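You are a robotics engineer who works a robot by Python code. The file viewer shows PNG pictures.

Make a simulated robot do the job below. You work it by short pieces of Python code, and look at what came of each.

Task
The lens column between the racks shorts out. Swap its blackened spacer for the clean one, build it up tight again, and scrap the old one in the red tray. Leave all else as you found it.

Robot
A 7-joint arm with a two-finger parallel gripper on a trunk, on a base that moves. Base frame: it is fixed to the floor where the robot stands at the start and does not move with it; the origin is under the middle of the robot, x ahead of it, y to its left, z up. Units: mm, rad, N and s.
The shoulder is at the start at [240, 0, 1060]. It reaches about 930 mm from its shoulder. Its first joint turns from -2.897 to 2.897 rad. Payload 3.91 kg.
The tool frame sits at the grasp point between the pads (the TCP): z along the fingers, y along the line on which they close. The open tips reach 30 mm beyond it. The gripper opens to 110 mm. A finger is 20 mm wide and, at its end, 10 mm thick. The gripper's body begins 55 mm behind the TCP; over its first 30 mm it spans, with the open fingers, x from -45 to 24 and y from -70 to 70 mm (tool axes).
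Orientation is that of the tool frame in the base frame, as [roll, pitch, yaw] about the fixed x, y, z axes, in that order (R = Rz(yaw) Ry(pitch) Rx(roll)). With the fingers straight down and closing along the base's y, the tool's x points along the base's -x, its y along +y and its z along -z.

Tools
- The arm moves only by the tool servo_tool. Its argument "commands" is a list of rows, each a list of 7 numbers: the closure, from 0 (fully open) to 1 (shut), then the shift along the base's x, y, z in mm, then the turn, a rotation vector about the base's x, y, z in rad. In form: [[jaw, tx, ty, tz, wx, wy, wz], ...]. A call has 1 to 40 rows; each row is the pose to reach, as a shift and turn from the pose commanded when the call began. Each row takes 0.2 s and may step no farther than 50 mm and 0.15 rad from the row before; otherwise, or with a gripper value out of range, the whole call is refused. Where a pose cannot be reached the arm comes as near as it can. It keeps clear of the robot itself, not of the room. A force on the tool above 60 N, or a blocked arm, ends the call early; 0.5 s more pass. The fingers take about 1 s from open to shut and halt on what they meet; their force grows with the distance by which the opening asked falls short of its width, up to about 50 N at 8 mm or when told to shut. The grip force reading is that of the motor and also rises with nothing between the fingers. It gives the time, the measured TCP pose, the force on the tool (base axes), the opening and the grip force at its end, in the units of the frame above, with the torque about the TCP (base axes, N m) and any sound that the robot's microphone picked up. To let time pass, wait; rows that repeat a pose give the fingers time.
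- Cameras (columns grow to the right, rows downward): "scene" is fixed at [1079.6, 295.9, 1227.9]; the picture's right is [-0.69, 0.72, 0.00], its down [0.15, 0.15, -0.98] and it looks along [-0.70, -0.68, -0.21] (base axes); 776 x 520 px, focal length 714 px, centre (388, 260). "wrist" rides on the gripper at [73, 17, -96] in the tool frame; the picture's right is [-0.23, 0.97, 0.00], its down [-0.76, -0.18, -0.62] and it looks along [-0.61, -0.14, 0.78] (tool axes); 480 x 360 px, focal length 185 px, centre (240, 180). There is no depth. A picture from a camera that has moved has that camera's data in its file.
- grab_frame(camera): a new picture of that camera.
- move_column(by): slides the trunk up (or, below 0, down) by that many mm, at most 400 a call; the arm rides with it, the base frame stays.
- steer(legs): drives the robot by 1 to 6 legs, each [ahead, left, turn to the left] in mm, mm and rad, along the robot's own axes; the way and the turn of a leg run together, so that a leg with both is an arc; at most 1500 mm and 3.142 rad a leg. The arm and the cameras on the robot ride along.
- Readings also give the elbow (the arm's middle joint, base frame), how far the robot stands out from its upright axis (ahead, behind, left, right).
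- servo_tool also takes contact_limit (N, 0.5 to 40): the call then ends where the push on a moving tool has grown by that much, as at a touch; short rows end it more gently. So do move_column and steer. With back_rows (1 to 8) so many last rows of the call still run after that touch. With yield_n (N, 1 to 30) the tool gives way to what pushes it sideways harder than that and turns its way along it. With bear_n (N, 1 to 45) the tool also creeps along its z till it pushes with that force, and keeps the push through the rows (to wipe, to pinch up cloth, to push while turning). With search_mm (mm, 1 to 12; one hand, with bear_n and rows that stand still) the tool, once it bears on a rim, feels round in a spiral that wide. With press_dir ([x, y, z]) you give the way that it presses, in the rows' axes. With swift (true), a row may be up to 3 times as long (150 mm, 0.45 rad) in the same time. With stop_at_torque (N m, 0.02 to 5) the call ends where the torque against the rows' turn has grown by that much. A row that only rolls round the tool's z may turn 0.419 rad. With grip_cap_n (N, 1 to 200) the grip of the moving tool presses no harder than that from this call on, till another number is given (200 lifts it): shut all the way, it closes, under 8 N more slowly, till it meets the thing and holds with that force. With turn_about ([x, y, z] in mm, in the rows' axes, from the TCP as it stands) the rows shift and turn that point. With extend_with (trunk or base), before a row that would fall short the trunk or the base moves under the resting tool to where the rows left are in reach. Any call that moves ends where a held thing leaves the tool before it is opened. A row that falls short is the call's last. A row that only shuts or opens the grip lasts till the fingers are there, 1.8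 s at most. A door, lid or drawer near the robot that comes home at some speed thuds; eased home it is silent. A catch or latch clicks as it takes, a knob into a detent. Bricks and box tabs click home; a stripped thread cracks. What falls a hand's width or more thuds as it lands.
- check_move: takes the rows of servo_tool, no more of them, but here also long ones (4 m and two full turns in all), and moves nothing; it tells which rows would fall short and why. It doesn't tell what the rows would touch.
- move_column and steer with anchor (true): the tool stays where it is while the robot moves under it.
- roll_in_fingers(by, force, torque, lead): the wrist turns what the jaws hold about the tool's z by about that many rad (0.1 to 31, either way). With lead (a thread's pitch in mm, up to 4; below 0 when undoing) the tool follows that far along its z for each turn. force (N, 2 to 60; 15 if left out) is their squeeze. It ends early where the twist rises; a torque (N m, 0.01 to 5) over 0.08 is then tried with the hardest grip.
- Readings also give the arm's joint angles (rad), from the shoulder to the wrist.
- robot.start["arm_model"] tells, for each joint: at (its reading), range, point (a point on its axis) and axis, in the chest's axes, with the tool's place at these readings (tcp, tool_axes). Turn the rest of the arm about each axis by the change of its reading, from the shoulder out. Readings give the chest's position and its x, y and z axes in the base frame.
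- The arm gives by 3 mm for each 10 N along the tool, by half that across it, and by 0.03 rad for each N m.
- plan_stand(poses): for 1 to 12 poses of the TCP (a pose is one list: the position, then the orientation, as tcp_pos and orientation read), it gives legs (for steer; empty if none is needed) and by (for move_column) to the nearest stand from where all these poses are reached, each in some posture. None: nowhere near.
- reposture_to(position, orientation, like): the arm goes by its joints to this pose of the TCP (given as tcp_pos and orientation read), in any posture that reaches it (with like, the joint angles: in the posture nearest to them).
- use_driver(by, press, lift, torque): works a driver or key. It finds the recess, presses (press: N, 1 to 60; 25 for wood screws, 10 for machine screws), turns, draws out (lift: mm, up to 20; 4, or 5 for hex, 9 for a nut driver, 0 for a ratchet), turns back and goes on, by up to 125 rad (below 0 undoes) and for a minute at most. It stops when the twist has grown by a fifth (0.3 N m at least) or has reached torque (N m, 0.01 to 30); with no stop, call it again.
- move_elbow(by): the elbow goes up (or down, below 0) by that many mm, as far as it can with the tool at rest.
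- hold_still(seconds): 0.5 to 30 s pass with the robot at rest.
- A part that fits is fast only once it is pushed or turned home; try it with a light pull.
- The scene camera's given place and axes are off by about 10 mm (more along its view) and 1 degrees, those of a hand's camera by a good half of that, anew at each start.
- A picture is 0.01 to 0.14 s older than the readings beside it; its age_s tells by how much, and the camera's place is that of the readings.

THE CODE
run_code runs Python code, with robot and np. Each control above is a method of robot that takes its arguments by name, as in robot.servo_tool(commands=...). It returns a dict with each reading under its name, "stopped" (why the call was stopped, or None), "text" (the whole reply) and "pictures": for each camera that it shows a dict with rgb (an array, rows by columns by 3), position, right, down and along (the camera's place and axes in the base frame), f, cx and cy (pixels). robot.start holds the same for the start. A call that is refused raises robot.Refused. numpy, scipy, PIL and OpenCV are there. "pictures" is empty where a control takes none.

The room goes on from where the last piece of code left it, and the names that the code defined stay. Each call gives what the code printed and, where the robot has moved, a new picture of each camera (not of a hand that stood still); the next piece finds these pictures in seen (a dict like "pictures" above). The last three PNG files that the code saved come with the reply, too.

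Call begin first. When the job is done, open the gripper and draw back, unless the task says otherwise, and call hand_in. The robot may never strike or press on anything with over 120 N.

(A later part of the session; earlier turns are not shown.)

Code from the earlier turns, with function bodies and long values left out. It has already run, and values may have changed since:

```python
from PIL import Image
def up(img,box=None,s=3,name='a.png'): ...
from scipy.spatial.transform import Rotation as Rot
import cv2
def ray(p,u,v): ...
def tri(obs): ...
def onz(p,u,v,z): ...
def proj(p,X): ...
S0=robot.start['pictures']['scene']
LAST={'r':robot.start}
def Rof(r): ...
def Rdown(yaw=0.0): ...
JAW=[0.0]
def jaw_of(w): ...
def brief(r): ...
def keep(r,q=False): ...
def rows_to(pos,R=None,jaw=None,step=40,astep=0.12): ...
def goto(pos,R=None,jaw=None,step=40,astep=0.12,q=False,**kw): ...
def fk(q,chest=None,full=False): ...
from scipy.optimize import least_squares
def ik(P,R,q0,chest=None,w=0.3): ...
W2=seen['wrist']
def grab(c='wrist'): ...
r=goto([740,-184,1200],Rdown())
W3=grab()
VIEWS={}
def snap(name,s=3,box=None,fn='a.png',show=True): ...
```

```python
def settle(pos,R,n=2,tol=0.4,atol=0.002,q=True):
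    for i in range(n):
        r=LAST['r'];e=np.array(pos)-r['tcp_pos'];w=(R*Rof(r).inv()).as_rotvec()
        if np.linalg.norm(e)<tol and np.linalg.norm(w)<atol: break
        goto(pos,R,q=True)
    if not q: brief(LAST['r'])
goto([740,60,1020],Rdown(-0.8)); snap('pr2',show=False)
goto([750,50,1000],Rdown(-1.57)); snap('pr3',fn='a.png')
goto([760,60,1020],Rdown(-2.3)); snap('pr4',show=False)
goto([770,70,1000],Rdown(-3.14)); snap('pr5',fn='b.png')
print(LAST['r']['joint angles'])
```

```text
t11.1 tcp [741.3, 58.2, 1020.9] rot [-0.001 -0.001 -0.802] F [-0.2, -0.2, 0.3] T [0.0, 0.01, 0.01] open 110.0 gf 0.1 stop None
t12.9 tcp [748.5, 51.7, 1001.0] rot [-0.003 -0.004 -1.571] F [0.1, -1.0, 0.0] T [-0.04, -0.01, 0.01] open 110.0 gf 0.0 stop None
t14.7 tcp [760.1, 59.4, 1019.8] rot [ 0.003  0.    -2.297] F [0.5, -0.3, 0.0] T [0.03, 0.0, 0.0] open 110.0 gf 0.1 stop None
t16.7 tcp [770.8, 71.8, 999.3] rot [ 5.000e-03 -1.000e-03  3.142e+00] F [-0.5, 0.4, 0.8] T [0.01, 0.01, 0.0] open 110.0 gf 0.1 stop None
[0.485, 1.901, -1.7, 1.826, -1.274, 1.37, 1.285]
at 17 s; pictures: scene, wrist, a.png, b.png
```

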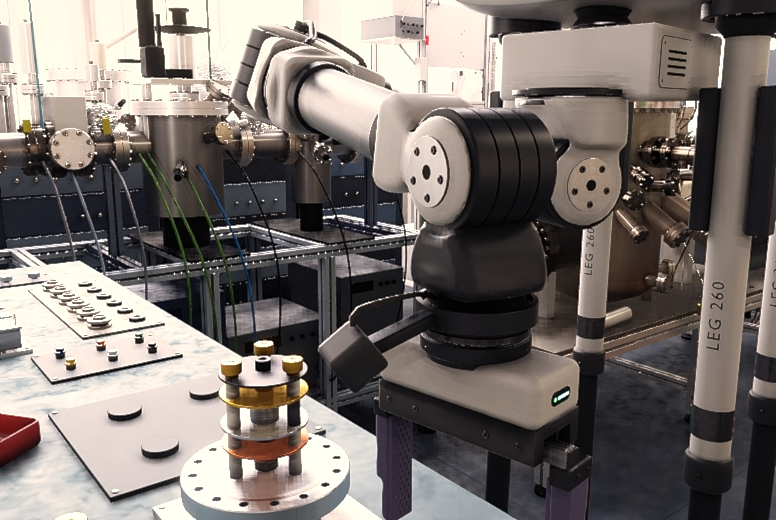

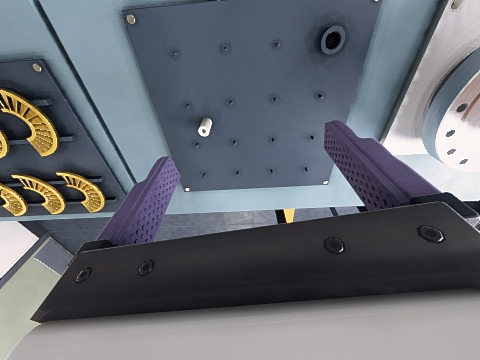

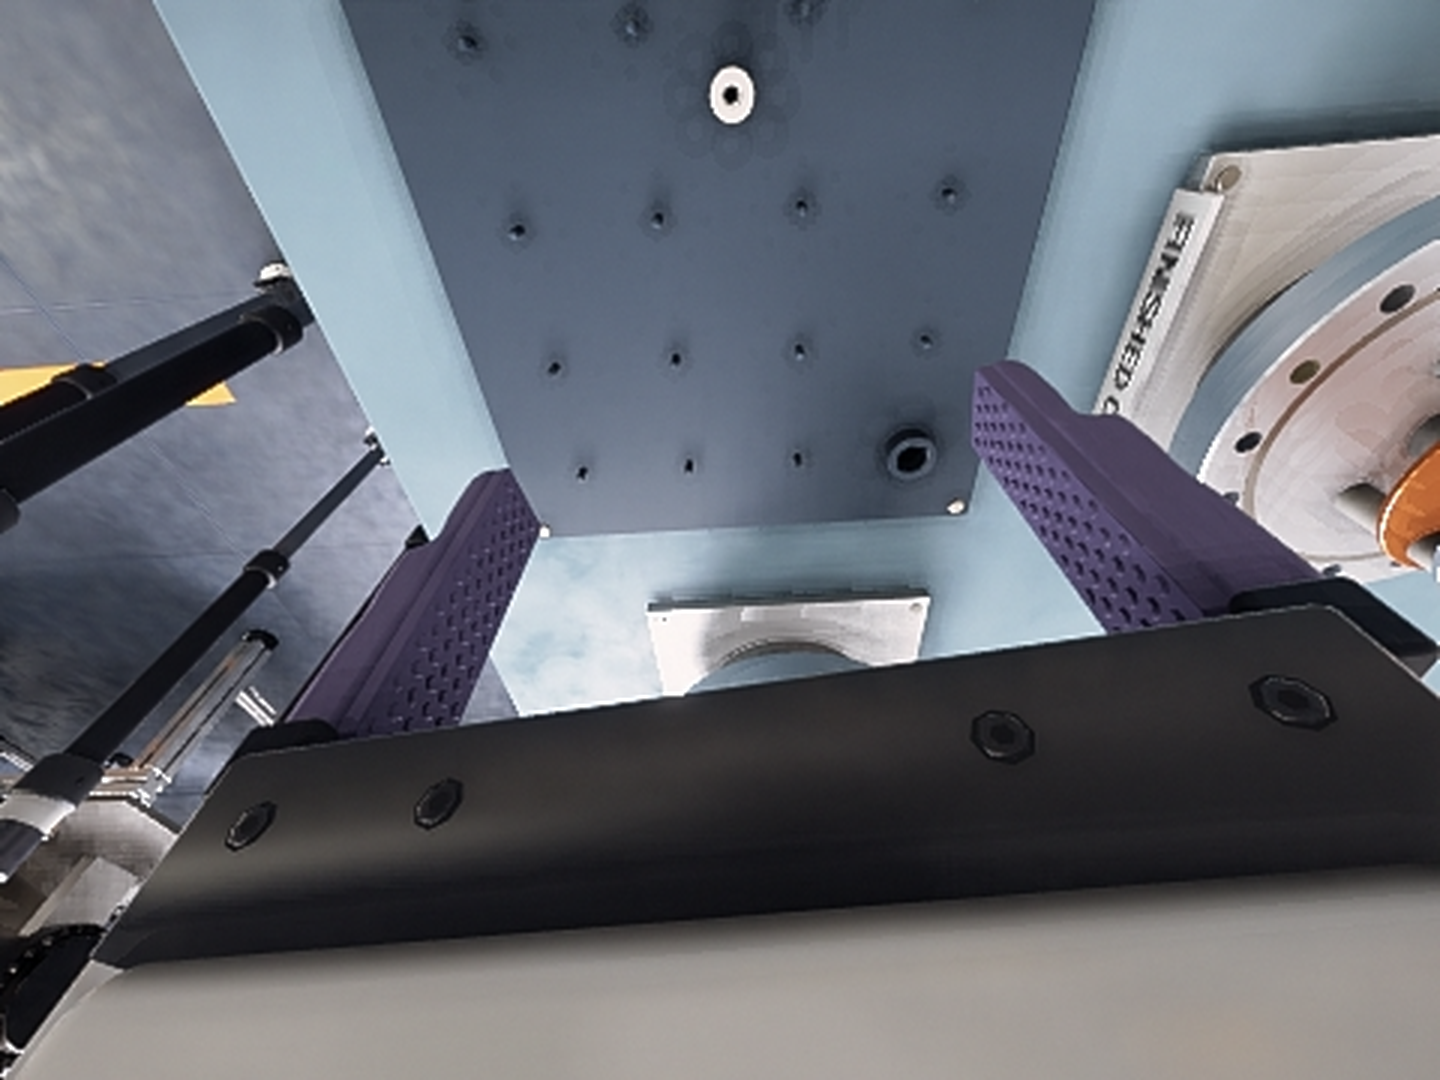

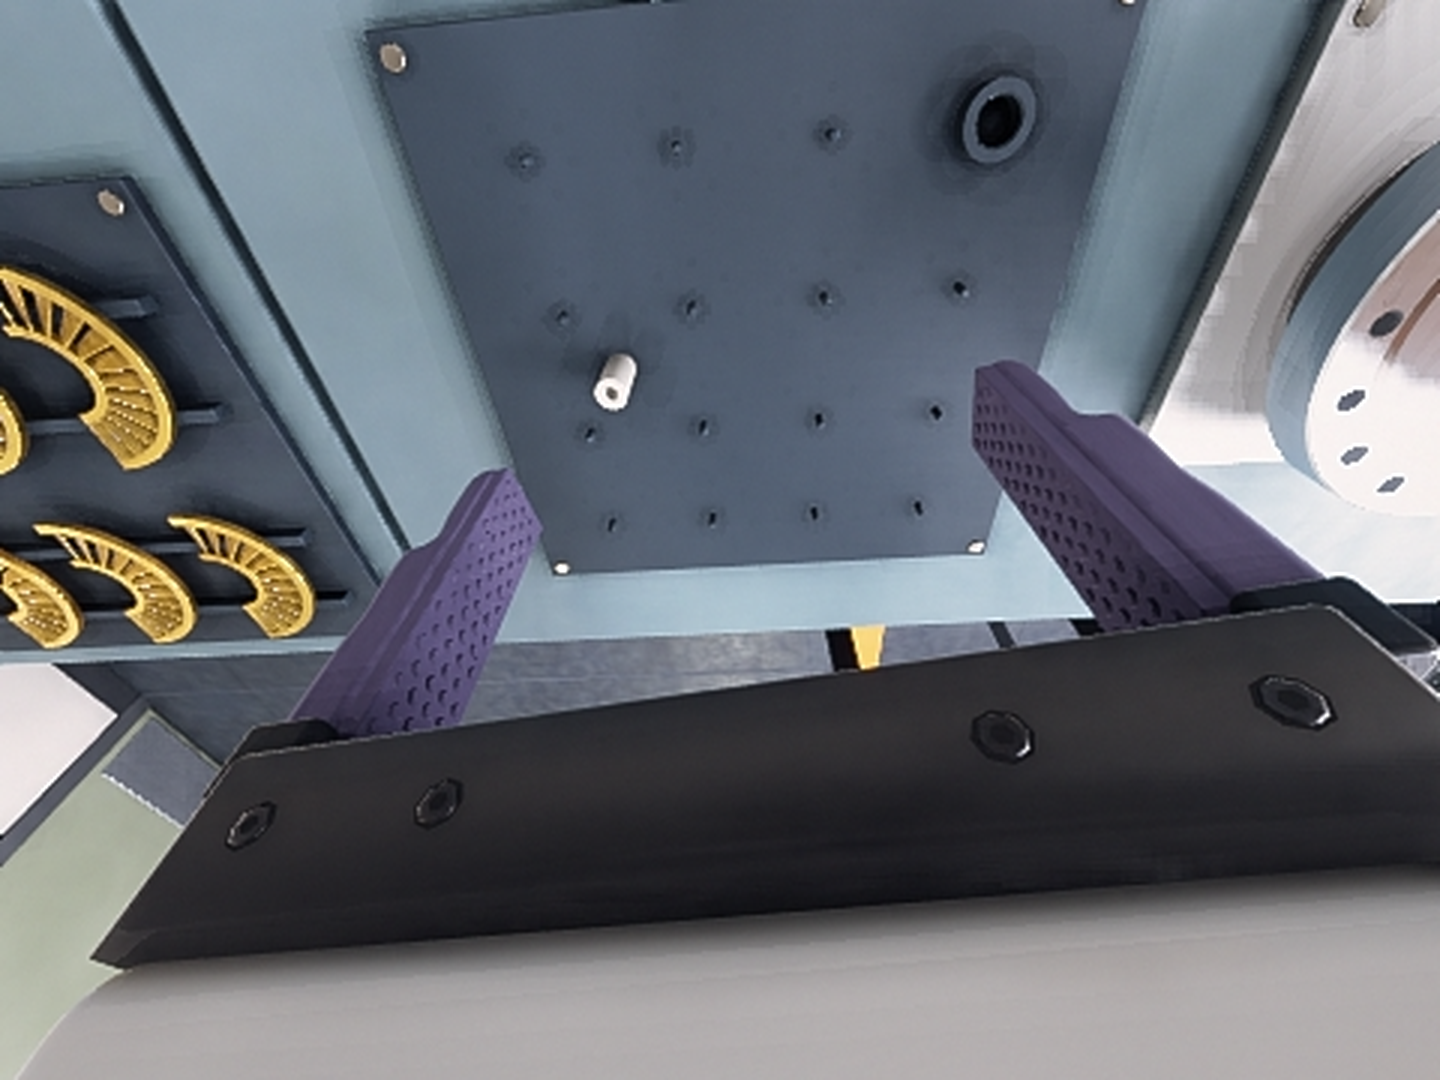

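```python
P1=VIEWS['pr1'];P0=VIEWS['pr0'];P5=VIEWS['pr5']
pts0={'s1':tri([(P1,124,42.5),(P5,325.3,182.3)])[0],'s2':tri([(P1,353,22.5),(P5,187.3,189.3)])[0],
'x3':tri([(P1,180.7,197.5),(P0,202.5,150.5)])[0],'s4':tri([(P1,313,190.7),(P5,131,19.3)])[0],'w':tri([(P1,290.7,142.5),(P5,203.7,131)])[0]}
print(pts0)
def sheet(items,half=12,s=8,cols=8,fn='a.png'):
    # items: (view, uv, label, marks)
    tiles=[]
    for it in items:
        p,uv,lab=it[:3]; marks=it[3] if len(it)>3 else [uv]
        c=np.round(uv).astype(int); pad=cv2.copyMakeBorder(p['rgb'],200,200,200,200,cv2.BORDER_CONSTANT)
        t=pad[c[1]+200-half:c[1]+200+half,c[0]+200-half:c[0]+200+half]
        if t.shape[:2]!=(2*half,2*half): t=np.zeros((2*half,2*half,3),np.uint8)
        t=cv2.resize(t,None,fx=s,fy=s,interpolation=cv2.INTER_CUBIC)
        for m in marks:
            q=((np.array(m)-c+half)*s).round().astype(int); cv2.circle(t,tuple(map(int,q)),1,(255,0,0),-1)
        cv2.putText(t,lab,(2,12),0,0.45,(0,255,0),1); tiles.append(t)
    while len(tiles)%cols: tiles.append(np.zeros_like(tiles[0]))
    Image.fromarray(np.vstack([np.hstack(tiles[i:i+cols]) for i in range(0,len(tiles),cols)])).save(fn)
items=[]
for vn in ['o1','pr0','pr1','pr2','pr3','pr4','pr5']:
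    for k,X in pts0.items():
        uv=proj(VIEWS[vn],X)
        if 5<uv[0]<475 and 3<uv[1]<230: items.append((VIEWS[vn],uv,vn+' '+k))
sheet(items,12,7,7)
```

```text
{'s1': array([628. , -35.4, 861.4]), 's2': array([663.2, 188.6, 864.4]), 'x3': array([831.6, -54.3, 875.3]), 's4': array([876.9, 156.1, 860.7]), 'w': array([764. , 119.5, 887.1])}
at 17 s; pictures: a.png
```

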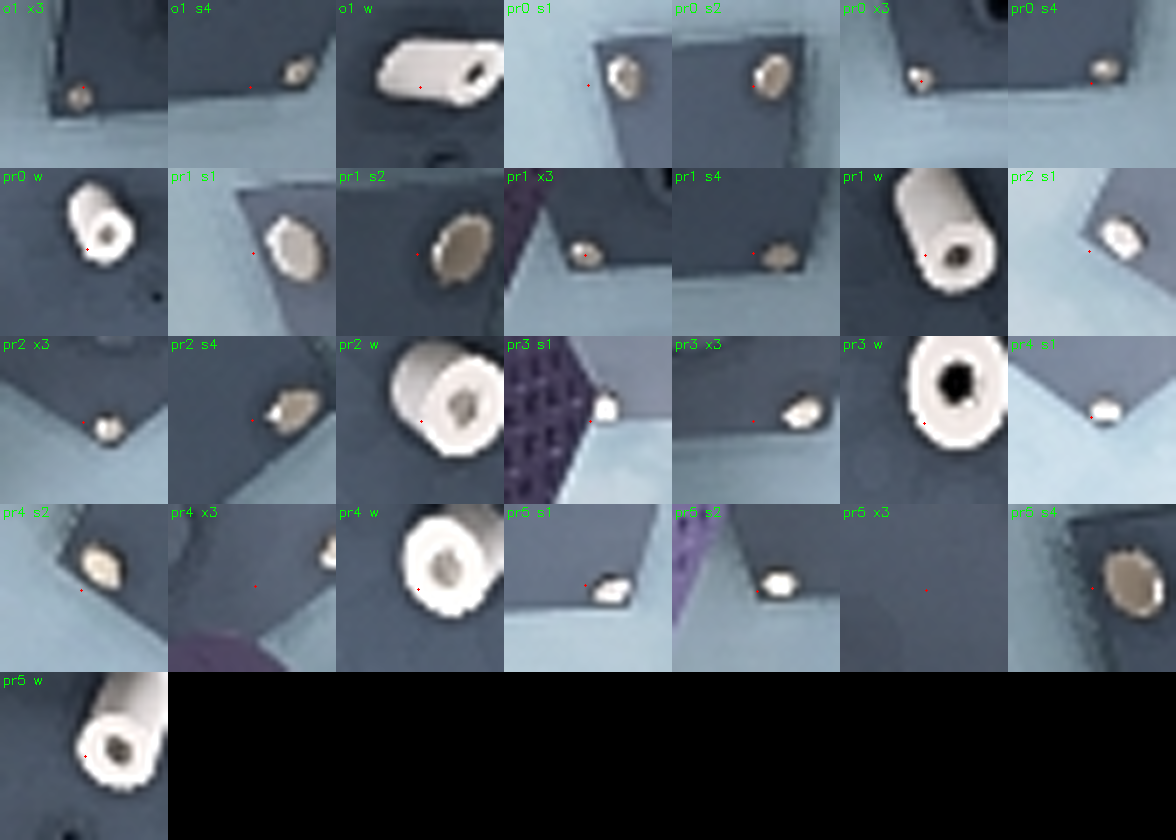

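```python
def unsheet(items,px,half,s,cols):
    out=[]
    for i,(it,q) in enumerate(zip(items,px)):
        if q is None: continue
        c=np.round(it[1]).astype(int); o=np.array([i%cols,i//cols])*2*half*s
        uv=c-half+(np.array(q)+0.5-o)/s
        vn,k=it[2].split(); out.append((vn,k,uv))
    return out
px=[(79,97),(298,72),(476,73),(625,77),(773,76),(920,78),(1105,69),(107,235),(296,249),(463,248),(586,254),(779,257),(958,256),(1122,238),(108,428),(295,411),(462,407),None,(802,413),(956,383),(1105,412),(101,567),None,(447,567),(611,590),(778,584),None,(1134,583),(119,749)]
OBS=unsheet(items,px,12,7,7)
def camR(p): return np.array([p['right'],p['down'],p['along']]).T
for vn in VIEWS:
    p=VIEWS[vn]; print(vn,p['R'].inv().apply(p['position']-p['tcp']).round(2), (p['R'].inv()*Rot.from_matrix(camR(p))).as_rotvec().round(4))
CAL=np.zeros(8)
def cam(p,cal=None):
    cal=CAL if cal is None else cal
    Rc=camR(p); U,_,Vt=np.linalg.svd(Rc); Rc=U@Vt
    pos=p['position']+Rc@cal[:3]; Rc=Rc@Rot.from_rotvec(cal[3:6]).as_matrix()
    return dict(position=pos,right=Rc[:,0],down=Rc[:,1],along=Rc[:,2],f=p['f']*(1+cal[6]),cx=p['cx'],cy=p['cy'],rgb=p['rgb'],k=cal[7])
def projk(c,X):
    q=np.array(X,float)-c['position'];w=q@c['along'];x=np.array([q@c['right'],q@c['down']])/w
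    x=x*(1+c.get('k',0)*(x@x))
    return np.array([c['cx'],c['cy']])+c['f']*x
def bundle(OBS,pts0,free=(1,1,1,1,1,1,0,0),verbose=True):
    keys=sorted({o[1] for o in OBS}); free=np.array(free,bool)
    def unpack(x):
        cal=np.zeros(8);cal[free]=x[:free.sum()];return cal,dict(zip(keys,x[free.sum():].reshape(-1,3)))
    def f(x):
        cal,P=unpack(x);cs={v:cam(VIEWS[v],cal) for v in {o[0] for o in OBS}}
        return np.r_[np.concatenate([projk(cs[v],P[k])-uv for v,k,uv in OBS]),cal[:3]/20,cal[3:6]/0.04]
    x0=np.r_[np.zeros(free.sum()),np.concatenate([pts0[k] for k in keys])]
    s=least_squares(f,x0,x_scale='jac'); cal,P=unpack(s.x)
    res=s.fun[:-6].reshape(-1,2); rms=np.sqrt((res**2).mean())
    sd=np.sqrt(np.diag(np.linalg.inv(s.jac.T@s.jac)))*rms
    if verbose:
        print('rms',rms.round(3),'cal',cal.round(4),'sd',sd[:free.sum()].round(4))
        for k in keys: print(k,P[k].round(2))
    return cal,P,res
c1,Pp,res=bundle(OBS,pts0)
c2,Pp2,res2=bundle(OBS,pts0,(1,)*8)
for o,e in zip(OBS,res): print(o[0],o[1],e.round(2))
```

```text
o1 [ 69.84  14.87 -95.64] [-0.478  -0.6001  1.7252]
pr0 [ 72.24  16.57 -95.14] [-0.4775 -0.6032  1.7231]
pr1 [ 70.81  14.53 -97.02] [-0.4755 -0.6031  1.7233]
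pr2 [ 70.68  16.41 -95.98] [-0.4795 -0.6007  1.7221]
pr3 [ 71.42  17.37 -94.55] [-0.4766 -0.6034  1.7238]
pr4 [ 72.97  18.5  -96.14] [-0.4798 -0.6041  1.725 ]
pr5 [ 73.01  20.24 -95.43] [-0.4812 -0.6018  1.7223]
rms 0.448 cal [-5.3194e+00  2.9001e+00  5.0510e+00 -1.5000e-03  4.1000e-03 -1.0300e-02
  0.0000e+00  0.0000e+00] sd [5.5660e-01 5.4139e+00 6.8298e+00 2.1000e-03 2.3000e-03 2.1000e-03]
s1 [635.51 -30.19 873.21]
s2 [666.18 182.88 872.2 ]
s4 [868.86 152.21 872.99]
w [762.75 117.43 895.37]
x3 [838.12 -60.48 871.32]
rms 0.445 cal [-5.6042e+00  2.7525e+00  4.6299e+00 -3.0000e-04  5.3000e-03 -1.0400e-02
  3.9000e-03  1.0000e-03] sd [7.3050e-01 5.3913e+00 6.7999e+00 2.5000e-03 3.1000e-03 2.1000e-03
 4.3000e-03 3.4000e-03]
s1 [635.51 -30.3  872.41]
s2 [666.   182.97 871.33]
s4 [868.98 152.4  872.08]
w [762.72 117.57 894.53]
x3 [838.14 -60.33 870.56]
o1 x3 [ 0.24 -0.2 ]
o1 s4 [ 0.07 -0.2 ]
o1 w [-0.03 -0.11]
pr0 s1 [0.4 0.5]
pr0 s2 [0.43 0.64]
pr0 x3 [0.22 0.14]
pr0 s4 [-0.07  0.46]
pr0 w [0.11 0.2 ]
pr1 s1 [-0.57  0.12]
pr1 s2 [ 0.02 -0.38]
pr1 x3 [-0.25 -0.51]
pr1 s4 [-0.39 -0.09]
pr1 w [-0.07 -0.69]
pr2 s1 [-0.47 -0.39]
pr2 x3 [-0.26 -0.39]
pr2 s4 [-0.46 -0.09]
pr2 w [ 0.26 -1.03]
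pr3 x3 [0.77 0.36]
pr3 w [1.51 0.91]
pr4 s1 [ 0.12 -0.25]
pr4 s2 [0.35 0.29]
pr4 w [-0.24  0.56]
pr5 s1 [-0.39 -0.22]
pr5 s2 [-0.22 -0.16]
pr5 s4 [-0.52  0.07]
pr5 w [-0.69  0.2 ]
at 17 s; pictures: none, as the robot has not moved
```

```python
def rel(p,r): 
    R=Rof(r); return R.inv().apply(p['position']-np.array(r['tcp_pos'])).round(2), (R.inv()*Rot.from_matrix(camR(p))).as_rotvec().round(4)
g=robot.grab_frame(camera='wrist'); print(g.keys()); print(g['pictures']['wrist']['position'],VIEWS['pr5']['position'])
r=keep(robot.hold_still(seconds=0.5)); print(rel(g['pictures']['wrist'],r))
g=robot.grab_frame(camera='wrist'); print(g['pictures']['wrist']['position'],rel(g['pictures']['wrist'],r))
r=goto([760,70,1040],Rdown(-3.14))
g=robot.grab_frame(camera='wrist'); print(g['pictures']['wrist']['position'],rel(g['pictures']['wrist'],r))
for i in range(3):
    r=keep(robot.hold_still(seconds=0.5))
    g=robot.grab_frame(camera='wrist'); print(g['pictures']['wrist']['position'],rel(g['pictures']['wrist'],r))
print(r['text'])
```

```text
dict_keys(['stopped', 'text', 'taken', 'pictures'])
[ 844.1   51.5 1094.5] [ 844.1   51.5 1094.5]
t17.2 tcp [770.6, 71.5, 999.3] rot [-5.000e-03 -1.000e-03 -3.139e+00] F [0.4, 0.5, -0.6] T [0.0, -0.01, -0.03] open 110.0 gf 0.1 stop None
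(array([ 73.15,  20.28, -95.41]), array([-0.4797, -0.6038,  1.7247]))
[ 843.9   51.5 1094.6] (array([ 72.95,  20.28, -95.51]), array([-0.4798, -0.6025,  1.7226]))
t18.0 tcp [760.7, 69.7, 1040.9] rot [-0.     0.004 -3.138] F [0.4, 0.5, 0.5] T [-0.01, 0.01, -0.04] open 110.0 gf 0.1 stop None
[ 834.3   50.9 1135.5] (array([ 73.52,  18.85, -94.65]), array([-0.4787, -0.6022,  1.7253]))
t18.5 tcp [760.8, 69.7, 1040.7] rot [-3.000e-03  1.000e-03 -3.138e+00] F [0.5, 0.1, 1.0] T [0.03, -0.01, 0.0] open 110.0 gf 0.1 stop None
[ 834.5   51.  1135.2] (array([ 73.44,  18.94, -94.66]), array([-0.4768, -0.6026,  1.7251]))
t19.0 tcp [760.8, 69.7, 1040.7] rot [-0.000e+00  1.000e-03 -3.138e+00] F [-0.3, 0.0, -0.3] T [0.0, 0.01, -0.02] open 110.0 gf 0.0 stop None
[ 834.5   51.  1135.2] (array([ 73.62,  18.94, -94.51]), array([-0.4784, -0.604 ,  1.7248]))
t19.5 tcp [760.8, 69.7, 1040.7] rot [-0.000e+00  1.000e-03 -3.138e+00] F [0.2, 0.5, 0.0] T [-0.01, -0.03, 0.0] open 110.0 gf 0.1 stop None
[ 834.5   51.  1135.2] (array([ 73.62,  18.94, -94.51]), array([-0.4784, -0.604 ,  1.7248]))
clock: 19.5
tcp_pos: [760.8, 69.7, 1040.7]
orientation: [-3.141, 0.0, 0.004]
contact_force: [0.2, 0.5, 0.0]
mean force: [0.3, 0.29, -0.55]
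ft_torque: [-0.01, -0.03, 0.0]
opening: 110.0
gripper_force: 0.1
joint angles: [0.513, 1.897, -1.583, 1.843, -1.258, 1.473, 1.307]
elbow: [635.5, -268.7, 1270.1]
trunk travel left (down, up): [-670.0, 13.0]
robot x, y, heading: [83.5, -132.2, -0.003]
stands out: [779.0, 340.0, 340.0, 340.0]
chest position: [221.6, -130.9, 1155.1]
chest axes: [[1.0, -0.0028, 0.0], [0.0028, 1.0, 0.0], [0.0, 0.0, 1.0]]
at 20 s; pictures: scene, wrist
```

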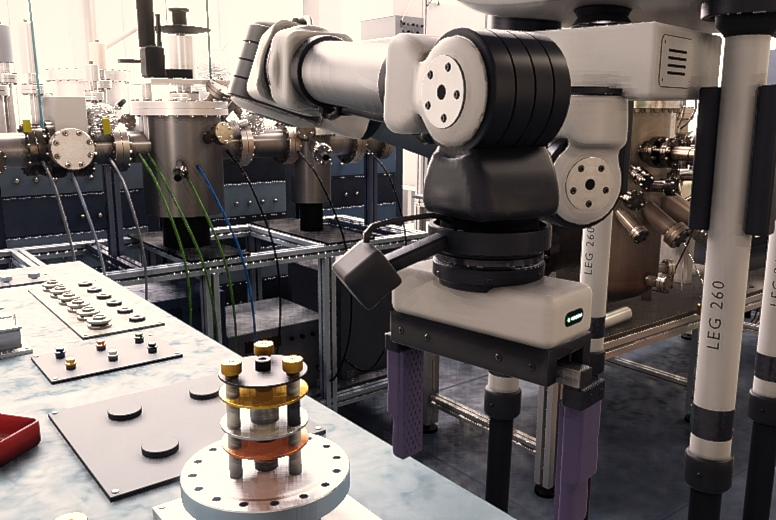

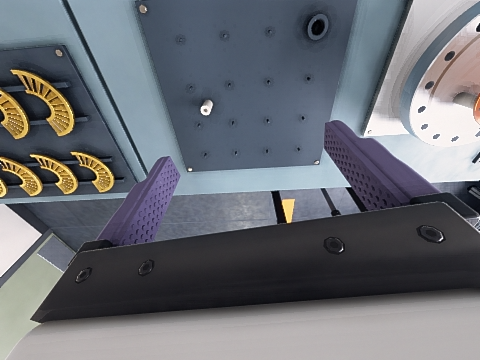

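```python
RC0=Rot.from_rotvec([-0.4785,-0.6027,1.7237]); TC0=np.array([72,17,-95.6])
cam_data=cam
def cam_tcp(p,cal=None):
    cal=CAL if cal is None else cal
    Rc=(p['R']*RC0*Rot.from_rotvec(cal[3:6])).as_matrix()
    pos=p['tcp']+p['R'].apply(TC0+cal[:3])
    return dict(position=pos,right=Rc[:,0],down=Rc[:,1],along=Rc[:,2],f=p['f']*(1+cal[6]),cx=p['cx'],cy=p['cy'],rgb=p['rgb'],k=cal[7])
cam=cam_tcp
c1,Pp,res=bundle(OBS,pts0)
for o,e in zip(OBS,res): print(o[0],o[1],e.round(2))
```

```text
rms 0.563 cal [-3.15440e+00 -5.21890e+00 -1.15666e+01  8.00000e-04 -3.00000e-03
 -7.00000e-04  0.00000e+00  0.00000e+00] sd [8.03300e-01 7.37400e-01 1.08667e+01 2.60000e-03 2.90000e-03 2.70000e-03]
s1 [632.12 -27.57 882.99]
s2 [665.7  187.25 882.77]
s4 [871.14 154.44 883.34]
w [763.06 119.69 906.83]
x3 [836.62 -60.19 883.08]
o1 x3 [-0.35 -0.21]
o1 s4 [-0.4   0.05]
o1 w [-0.69 -0.12]
pr0 s1 [ 0.91 -0.21]
pr0 s2 [ 1.13 -0.15]
pr0 x3 [0.65 0.26]
pr0 s4 [0.74 0.5 ]
pr0 w [0.64 0.18]
pr1 s1 [-1.01  0.63]
pr1 s2 [-0.71  0.25]
pr1 x3 [-0.61  0.63]
pr1 s4 [-0.43  0.63]
pr1 w [-0.62  0.58]
pr2 s1 [-0.15 -0.68]
pr2 x3 [ 0.18 -0.16]
pr2 s4 [ 0.58 -0.69]
pr2 w [ 0.53 -0.81]
pr3 x3 [-0.44 -0.35]
pr3 w [0.22 0.48]
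pr4 s1 [-0.7  -0.41]
pr4 s2 [-0.78 -0.12]
pr4 w [-0.97 -0.19]
pr5 s1 [ 0.36 -0.43]
pr5 s2 [1.03 0.  ]
pr5 s4 [0.76 0.05]
pr5 w [0.77 0.14]
at 20 s; pictures: none, as the robot has not moved
```

```python
CMD={'p':np.array(LAST['r']['tcp_pos'],float),'R':Rof(LAST['r'])}
LOG=[]
def crows(pos,R=None,jaw=None,step=40,astep=0.12,p0=None,R0=None):
    d=np.array(pos,float)-CMD['p']
    w=np.zeros(3) if R is None else (R*CMD['R'].inv()).as_rotvec()
    n=int(max(1,np.ceil(np.linalg.norm(d)/step),np.ceil(np.linalg.norm(w)/astep)))
    j=JAW[0] if jaw is None else jaw
    return [[float(x) for x in [j,*(d*i/n),*(w*i/n)]] for i in range(1,n+1)]
def resync():
    CMD['p']=np.array(LAST['r']['tcp_pos'],float);CMD['R']=Rof(LAST['r'])
def err(r=None):
    r=r or LAST['r']
    return (np.array(r['tcp_pos'])-CMD['p']).round(1),(Rof(r)*CMD['R'].inv()).as_rotvec().round(4)
def go(pos,R=None,jaw=None,step=40,astep=0.12,q=False,hold=0,**kw):
    rows=crows(pos,R,jaw,step,astep); rows+= [rows[-1]]*hold
    assert len(rows)<=40,len(rows)
    r=robot.servo_tool(commands=rows,**kw); LAST['r']=r
    if jaw is not None: JAW[0]=jaw
    CMD['p']=np.array(pos,float)
    if R is not None: CMD['R']=R
    short='out of reach' in r['text']
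    e=err()
    if not q or short or r['stopped']:
        print('t%.1f'%r['clock'],'tcp',r['tcp_pos'],'err',e[0],e[1],'F',r['contact_force'],'T',r['ft_torque'],'open',r['opening'],'gf',r['gripper_force'],'stop',r['stopped'])
    for l in r['text'].split('\n'):
        if 'sound' in l or 'heard' in l: print('   ',l)
    if short:
        print(r['text']); resync(); raise RuntimeError('fell short')
    if r['stopped']: resync()
    else: LOG.append((CMD['p'].copy(),CMD['R'],np.array(r['tcp_pos']),Rof(r),np.array(r['joint angles'])))
    return r
def snap(name,s=3,box=None,fn='a.png',show=True):
    p=robot.grab_frame(camera='wrist')['pictures']['wrist']
    p['tcp']=np.array(LAST['r']['tcp_pos']);p['R']=Rof(LAST['r']);p['cp']=CMD['p'].copy();p['cR']=CMD['R']
    VIEWS[name]=p
    if show: up(p['rgb'],box,s,fn)
    return p
def Rt(yaw,tilt=0,roll=0):
    # tilt>0: turn about tool y so that the camera looks more steeply (tool z leans toward the camera side)
    return Rdown(yaw)*Rot.from_euler('y',tilt)*Rot.from_euler('x',roll)
seq=[((760,70,1040),Rt(-3.14)),((750,70,1040),Rt(-3.14)),((740,70,1040),Rt(-3.14)),((740,70,1010),Rt(-3.14)),((760,70,1020),Rt(-3.14,0.45)),((750,60,1030),Rt(-2.3,0.45)),((750,50,1020),Rt(-1.57,0.45)),((750,100,1020),Rt(-1.57,-0.3)),((740,60,1020),Rt(-0.8,0.45)),((730,70,1020),Rt(0,0.45)),((720,70,1020),Rt(0,0))]
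for i,(P,R) in enumerate(seq):
    go(P,R,hold=1); snap('c%d'%i,show=False)
Image.fromarray(np.vstack([np.hstack([VIEWS['c%d'%(min(10,3*j+i))]['rgb'] for i in range(3)]) for j in range(4)])).save('a.png')
```

```text
t20.0 tcp [760.3, 69.4, 1039.8] err [ 0.3 -0.6 -0.2] [-0.0006  0.     -0.0096] F [0.3, 0.7, -0.1] T [-0.03, -0.01, 0.0] open 110.0 gf 0.1 stop None
t20.8 tcp [749.2, 68.6, 1039.9] err [-0.8 -1.4 -0.1] [-0.0006 -0.002  -0.0076] F [-0.2, -0.4, 0.3] T [-0.01, -0.01, 0.0] open 110.0 gf 0.1 stop None
t21.5 tcp [739.6, 68.9, 1040.5] err [-0.4 -1.1  0.5] [-0.0006 -0.002  -0.0096] F [1.0, -0.5, -0.1] T [-0.01, -0.01, -0.02] open 110.0 gf 0.0 stop None
t22.3 tcp [739.4, 69.0, 1010.9] err [-0.6 -1.   0.9] [-0.0006  0.     -0.0076] F [-1.3, 0.6, -0.5] T [0.0, 0.02, 0.03] open 110.0 gf 0.0 stop None
t23.6 tcp [757.7, 69.1, 1018.9] err [-2.3 -0.9 -1.1] [ 0.0068 -0.002  -0.0063] F [-1.3, 0.9, 0.6] T [0.0, -0.01, 0.0] open 110.0 gf 0.1 stop None
t25.7 tcp [748.9, 58.1, 1031.3] err [-1.1 -1.9  1.3] [ 0.0042  0.0017 -0.0016] F [0.4, -0.2, 0.4] T [-0.04, 0.02, 0.02] open 110.0 gf 0.1 stop None
t27.6 tcp [748.2, 48.6, 1020.1] err [-1.8 -1.4  0.1] [ 0.002   0.0005 -0.0043] F [-0.1, -0.5, -0.2] T [0.0, -0.01, 0.01] open 110.0 gf 0.0 stop None
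t29.7 tcp [749.0, 98.9, 1019.7] err [-1.  -1.1 -0.3] [ 0.003  -0.0025 -0.0078] F [0.0, 0.3, 0.0] T [-0.05, -0.02, 0.0] open 110.0 gf 0.0 stop None
t32.1 tcp [739.6, 58.6, 1019.8] err [-0.4 -1.4 -0.2] [-0.003   0.0016 -0.004 ] F [0.3, -0.1, 0.2] T [0.0, -0.02, 0.01] open 110.0 gf 0.0 stop None
t34.0 tcp [728.8, 68.5, 1018.7] err [-1.2 -1.5 -1.3] [-0.0032  0.001  -0.002 ] F [-0.4, 1.2, 0.3] T [0.01, 0.0, 0.03] open 110.0 gf 0.0 stop None
t35.3 tcp [719.4, 68.7, 1019.4] err [-0.6 -1.3 -0.6] [-0.0006 -0.002  -0.0036] F [0.0, -0.3, 0.4] T [0.02, -0.04, 0.03] open 110.0 gf 0.0 stop None
at 35 s; pictures: scene, wrist, a.png
```

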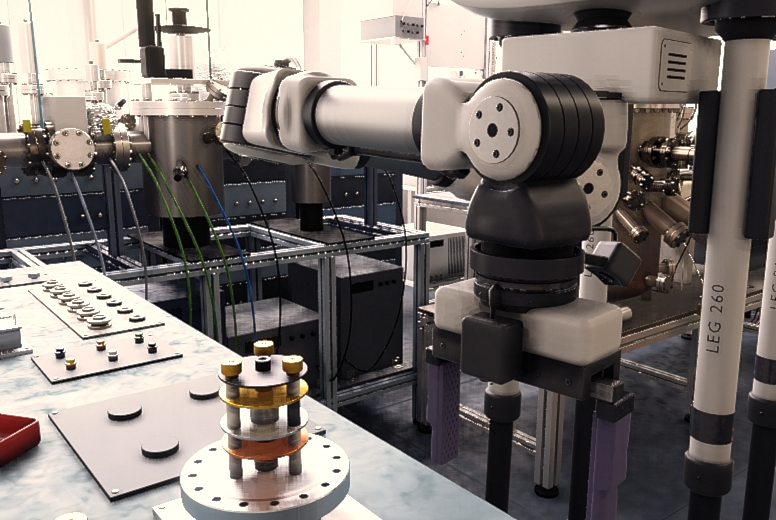

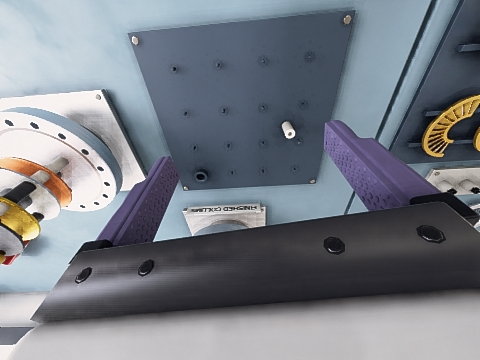

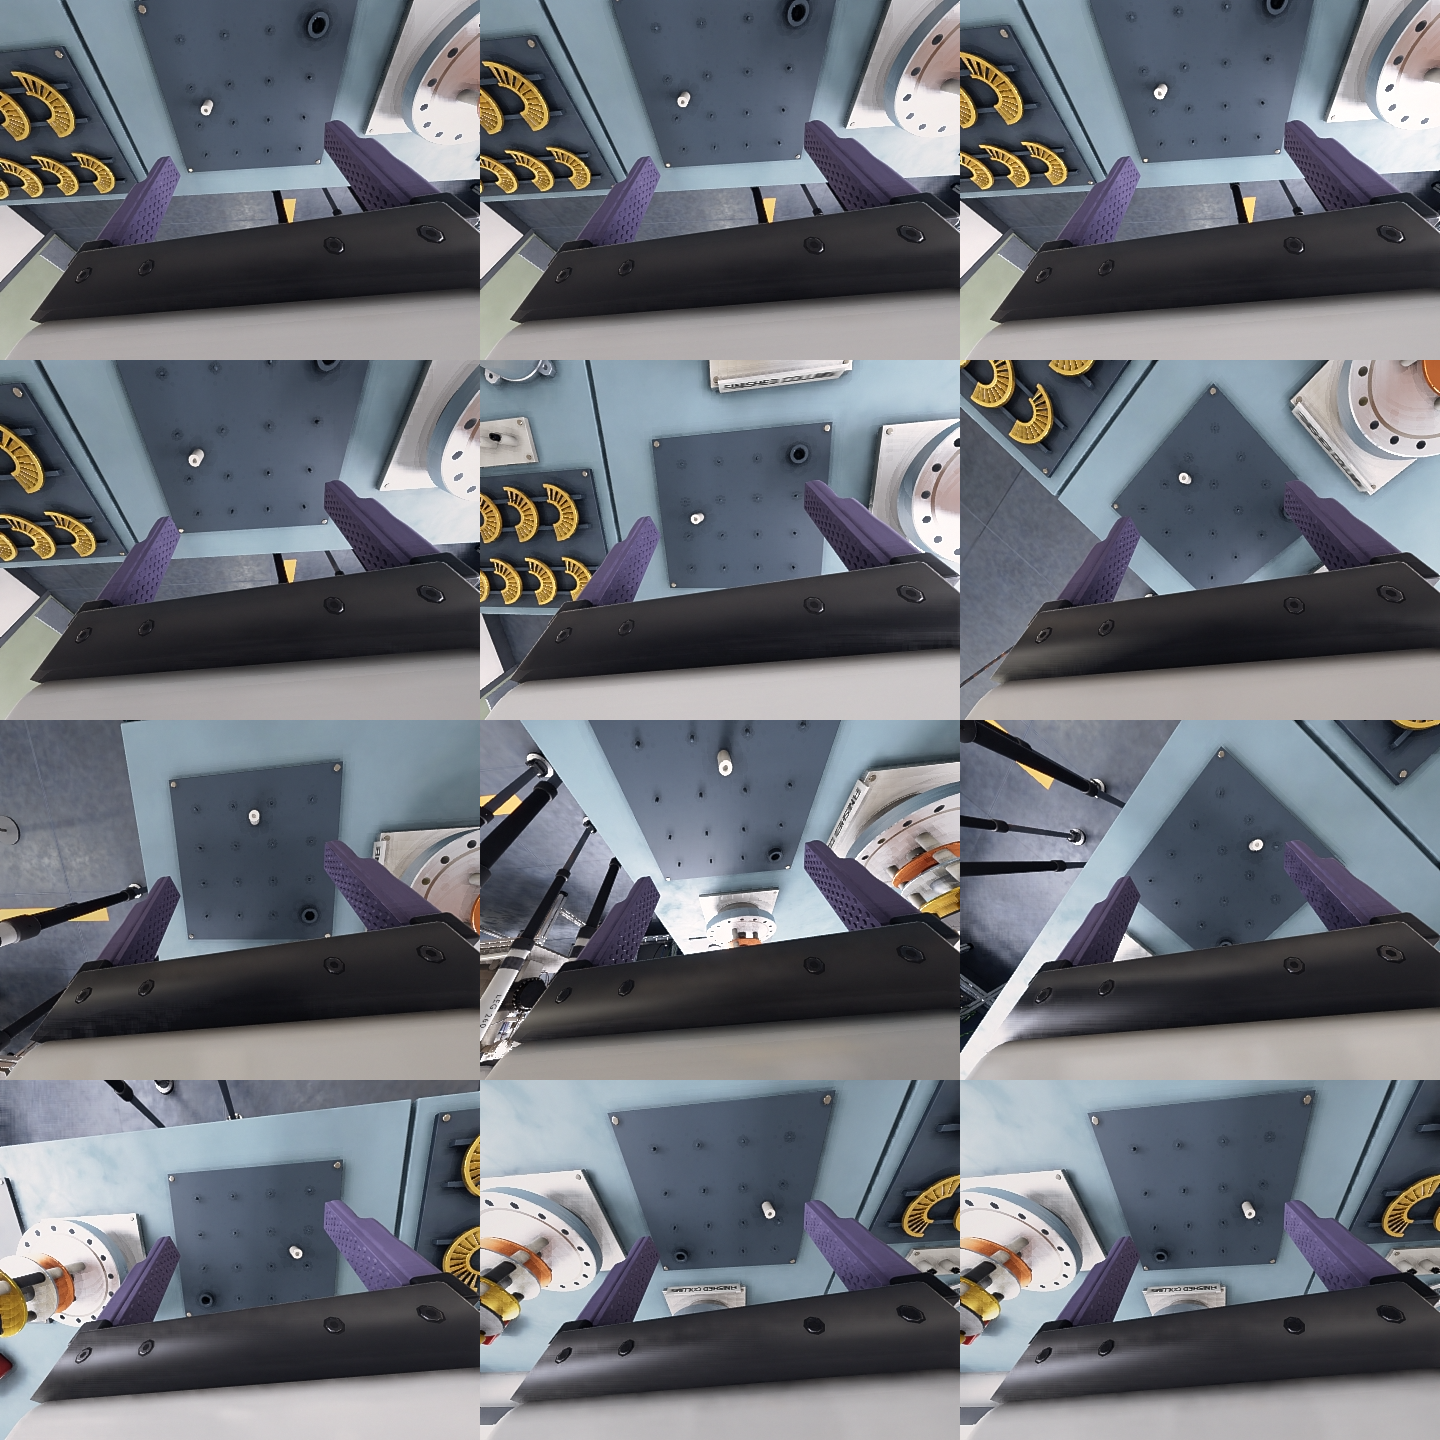

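```python
from scipy import ndimage as ndi
cam=cam_data; cD,PD,_=bundle(OBS,pts0,verbose=False)
def det_screw(p,uv,h=8):
    c=np.round(uv).astype(int)
    if c[0]<h or c[1]<h or c[0]>480-h or c[1]>360-h: return None
    t=p['rgb'][c[1]-h:c[1]+h,c[0]-h:c[0]+h].astype(float)
    t=cv2.resize(t,None,fx=4,fy=4,interpolation=cv2.INTER_CUBIC)
    a=t[...,0]-t[...,2]; m=(a>-10)&(t[...,0]>85)
    lab,n=ndi.label(m)
    if n==0: return None
    cs=np.array(ndi.center_of_mass(m,lab,range(1,n+1)))[:,::-1]; sz=ndi.sum(m,lab,range(1,n+1))
    d=np.linalg.norm(cs-4*h,axis=1)+1e3*(sz<60); i=d.argmin()
    if d[i]>16: return None
    return c-h+(cs[i]+0.5)/4
def det_hole(p,uv,h=8):
    c=np.round(uv).astype(int)
    t=p['rgb'][c[1]-h:c[1]+h,c[0]-h:c[0]+h].astype(float).mean(2)
    t=cv2.resize(t,None,fx=4,fy=4,interpolation=cv2.INTER_CUBIC)
    m=t>205; hole=ndi.binary_fill_holes(m)&~m
    if hole.sum()<10: return None
    return c-h+(np.array(ndi.center_of_mass(hole))[::-1]+0.5)/4
OB2=[];items=[]
for i in range(11):
    vn='c%d'%i;c=cam_data(VIEWS[vn],cD)
    for k,X in PD.items():
        uv=projk(c,X); d=(det_hole if k=='w' else det_screw)(VIEWS[vn],uv)
        if d is not None: OB2.append((vn,k,d)); items.append((VIEWS[vn],d,vn+' '+k))
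sheet(items,10,6,10)
def cam_cmd(p,cal=None):
    q=dict(p);q['tcp']=p['cp'];q['R']=p['cR'];return cam_tcp(q,cal)
for cam in (cam_data,cam_tcp,cam_cmd):
    print(cam.__name__);cc,PP,res=bundle(OB2,PD)
```

```text
cam
rms 0.456 cal [-3.4587e+00  3.3120e-01  8.3635e+00 -7.0000e-04 -3.9000e-03 -2.8000e-03
  0.0000e+00  0.0000e+00] sd [0.7151 0.8615 1.1847 0.0031 0.0026 0.0025]
s1 [634.16 -29.64 867.16]
s2 [667.22 184.5  867.06]
s4 [871.48 152.22 866.64]
w [764.05 117.48 890.52]
x3 [838.12 -62.08 866.37]
cam_tcp
rms 0.308 cal [-4.6137e+00 -4.7677e+00  5.1748e+00  2.8000e-03 -2.0000e-03 -1.1200e-02
  0.0000e+00  0.0000e+00] sd [0.6887 0.4634 0.7166 0.0021 0.0017 0.0017]
s1 [633.35 -29.73 866.95]
s2 [665.35 184.73 867.59]
s4 [870.99 155.42 864.78]
w [762.58 118.36 891.53]
x3 [838.2  -60.56 865.61]
cam_cmd
rms 0.364 cal [-3.1968e+00 -3.8410e+00  2.3407e+00  2.3000e-03 -9.0000e-03 -3.5000e-03
  0.0000e+00  0.0000e+00] sd [0.8209 0.5547 0.8639 0.0025 0.002  0.002 ]
s1 [631.42 -30.25 864.95]
s2 [665.41 188.19 866.71]
s4 [872.75 156.33 866.53]
w [763.96 120.18 891.46]
x3 [840.86 -62.97 863.9 ]
at 35 s; pictures: a.png
```

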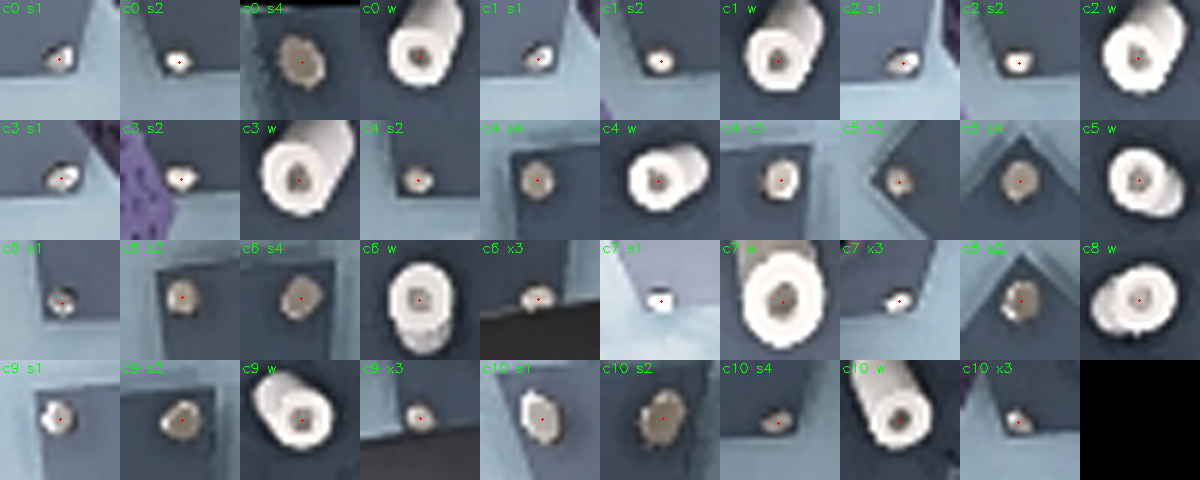

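```python
cam=cam_tcp
CAL,PP,res=bundle(OBS+OB2,PD)
def C(n): return cam_tcp(VIEWS[n])
print(tri([(C('o1'),241,90),(C('pr0'),72.3,158)]))
go([720,70,1110],Rt(0))
go([736,-184,1110],Rt(0),hold=1); snap('k0',fn='a.png')
go([690,-184,1085],Rt(0),hold=1); snap('k1',fn='b.png');
```

```text
rms 0.537 cal [-3.8141e+00 -5.3901e+00  5.7894e+00  0.0000e+00 -7.0000e-04 -6.9000e-03
  0.0000e+00  0.0000e+00] sd [0.6071 0.4983 0.5809 0.0019 0.0019 0.0017]
s1 [633.42 -28.58 867.39]
s2 [665.59 185.2  867.3 ]
s4 [870.11 154.41 866.88]
w [762.59 118.69 891.02]
x3 [837.43 -60.19 866.34]
(array([ 732.5, -187.8, 1019. ]), array([0.1, 0.1]))
t36.4 tcp [719.2, 69.7, 1109.8] err [-0.8 -0.3 -0.2] [ 0.0006  0.001  -0.0026] F [0.1, 0.3, 0.0] T [0.01, -0.07, 0.0] open 110.0 gf 0.2 stop None
t38.4 tcp [734.0, -183.6, 1110.5] err [-2.   0.4  0.5] [ 0.0006  0.001  -0.0026] F [0.3, 0.1, 0.1] T [0.0, -0.01, 0.0] open 110.0 gf 0.0 stop None
t39.1 tcp [688.3, -185.3, 1083.3] err [-1.7 -1.3 -1.7] [ 0.0016 -0.003  -0.0016] F [-0.5, 0.7, -0.3] T [-0.01, 0.01, 0.0] open 110.0 gf 0.0 stop None
at 39 s; pictures: scene, wrist, a.png, b.png
```

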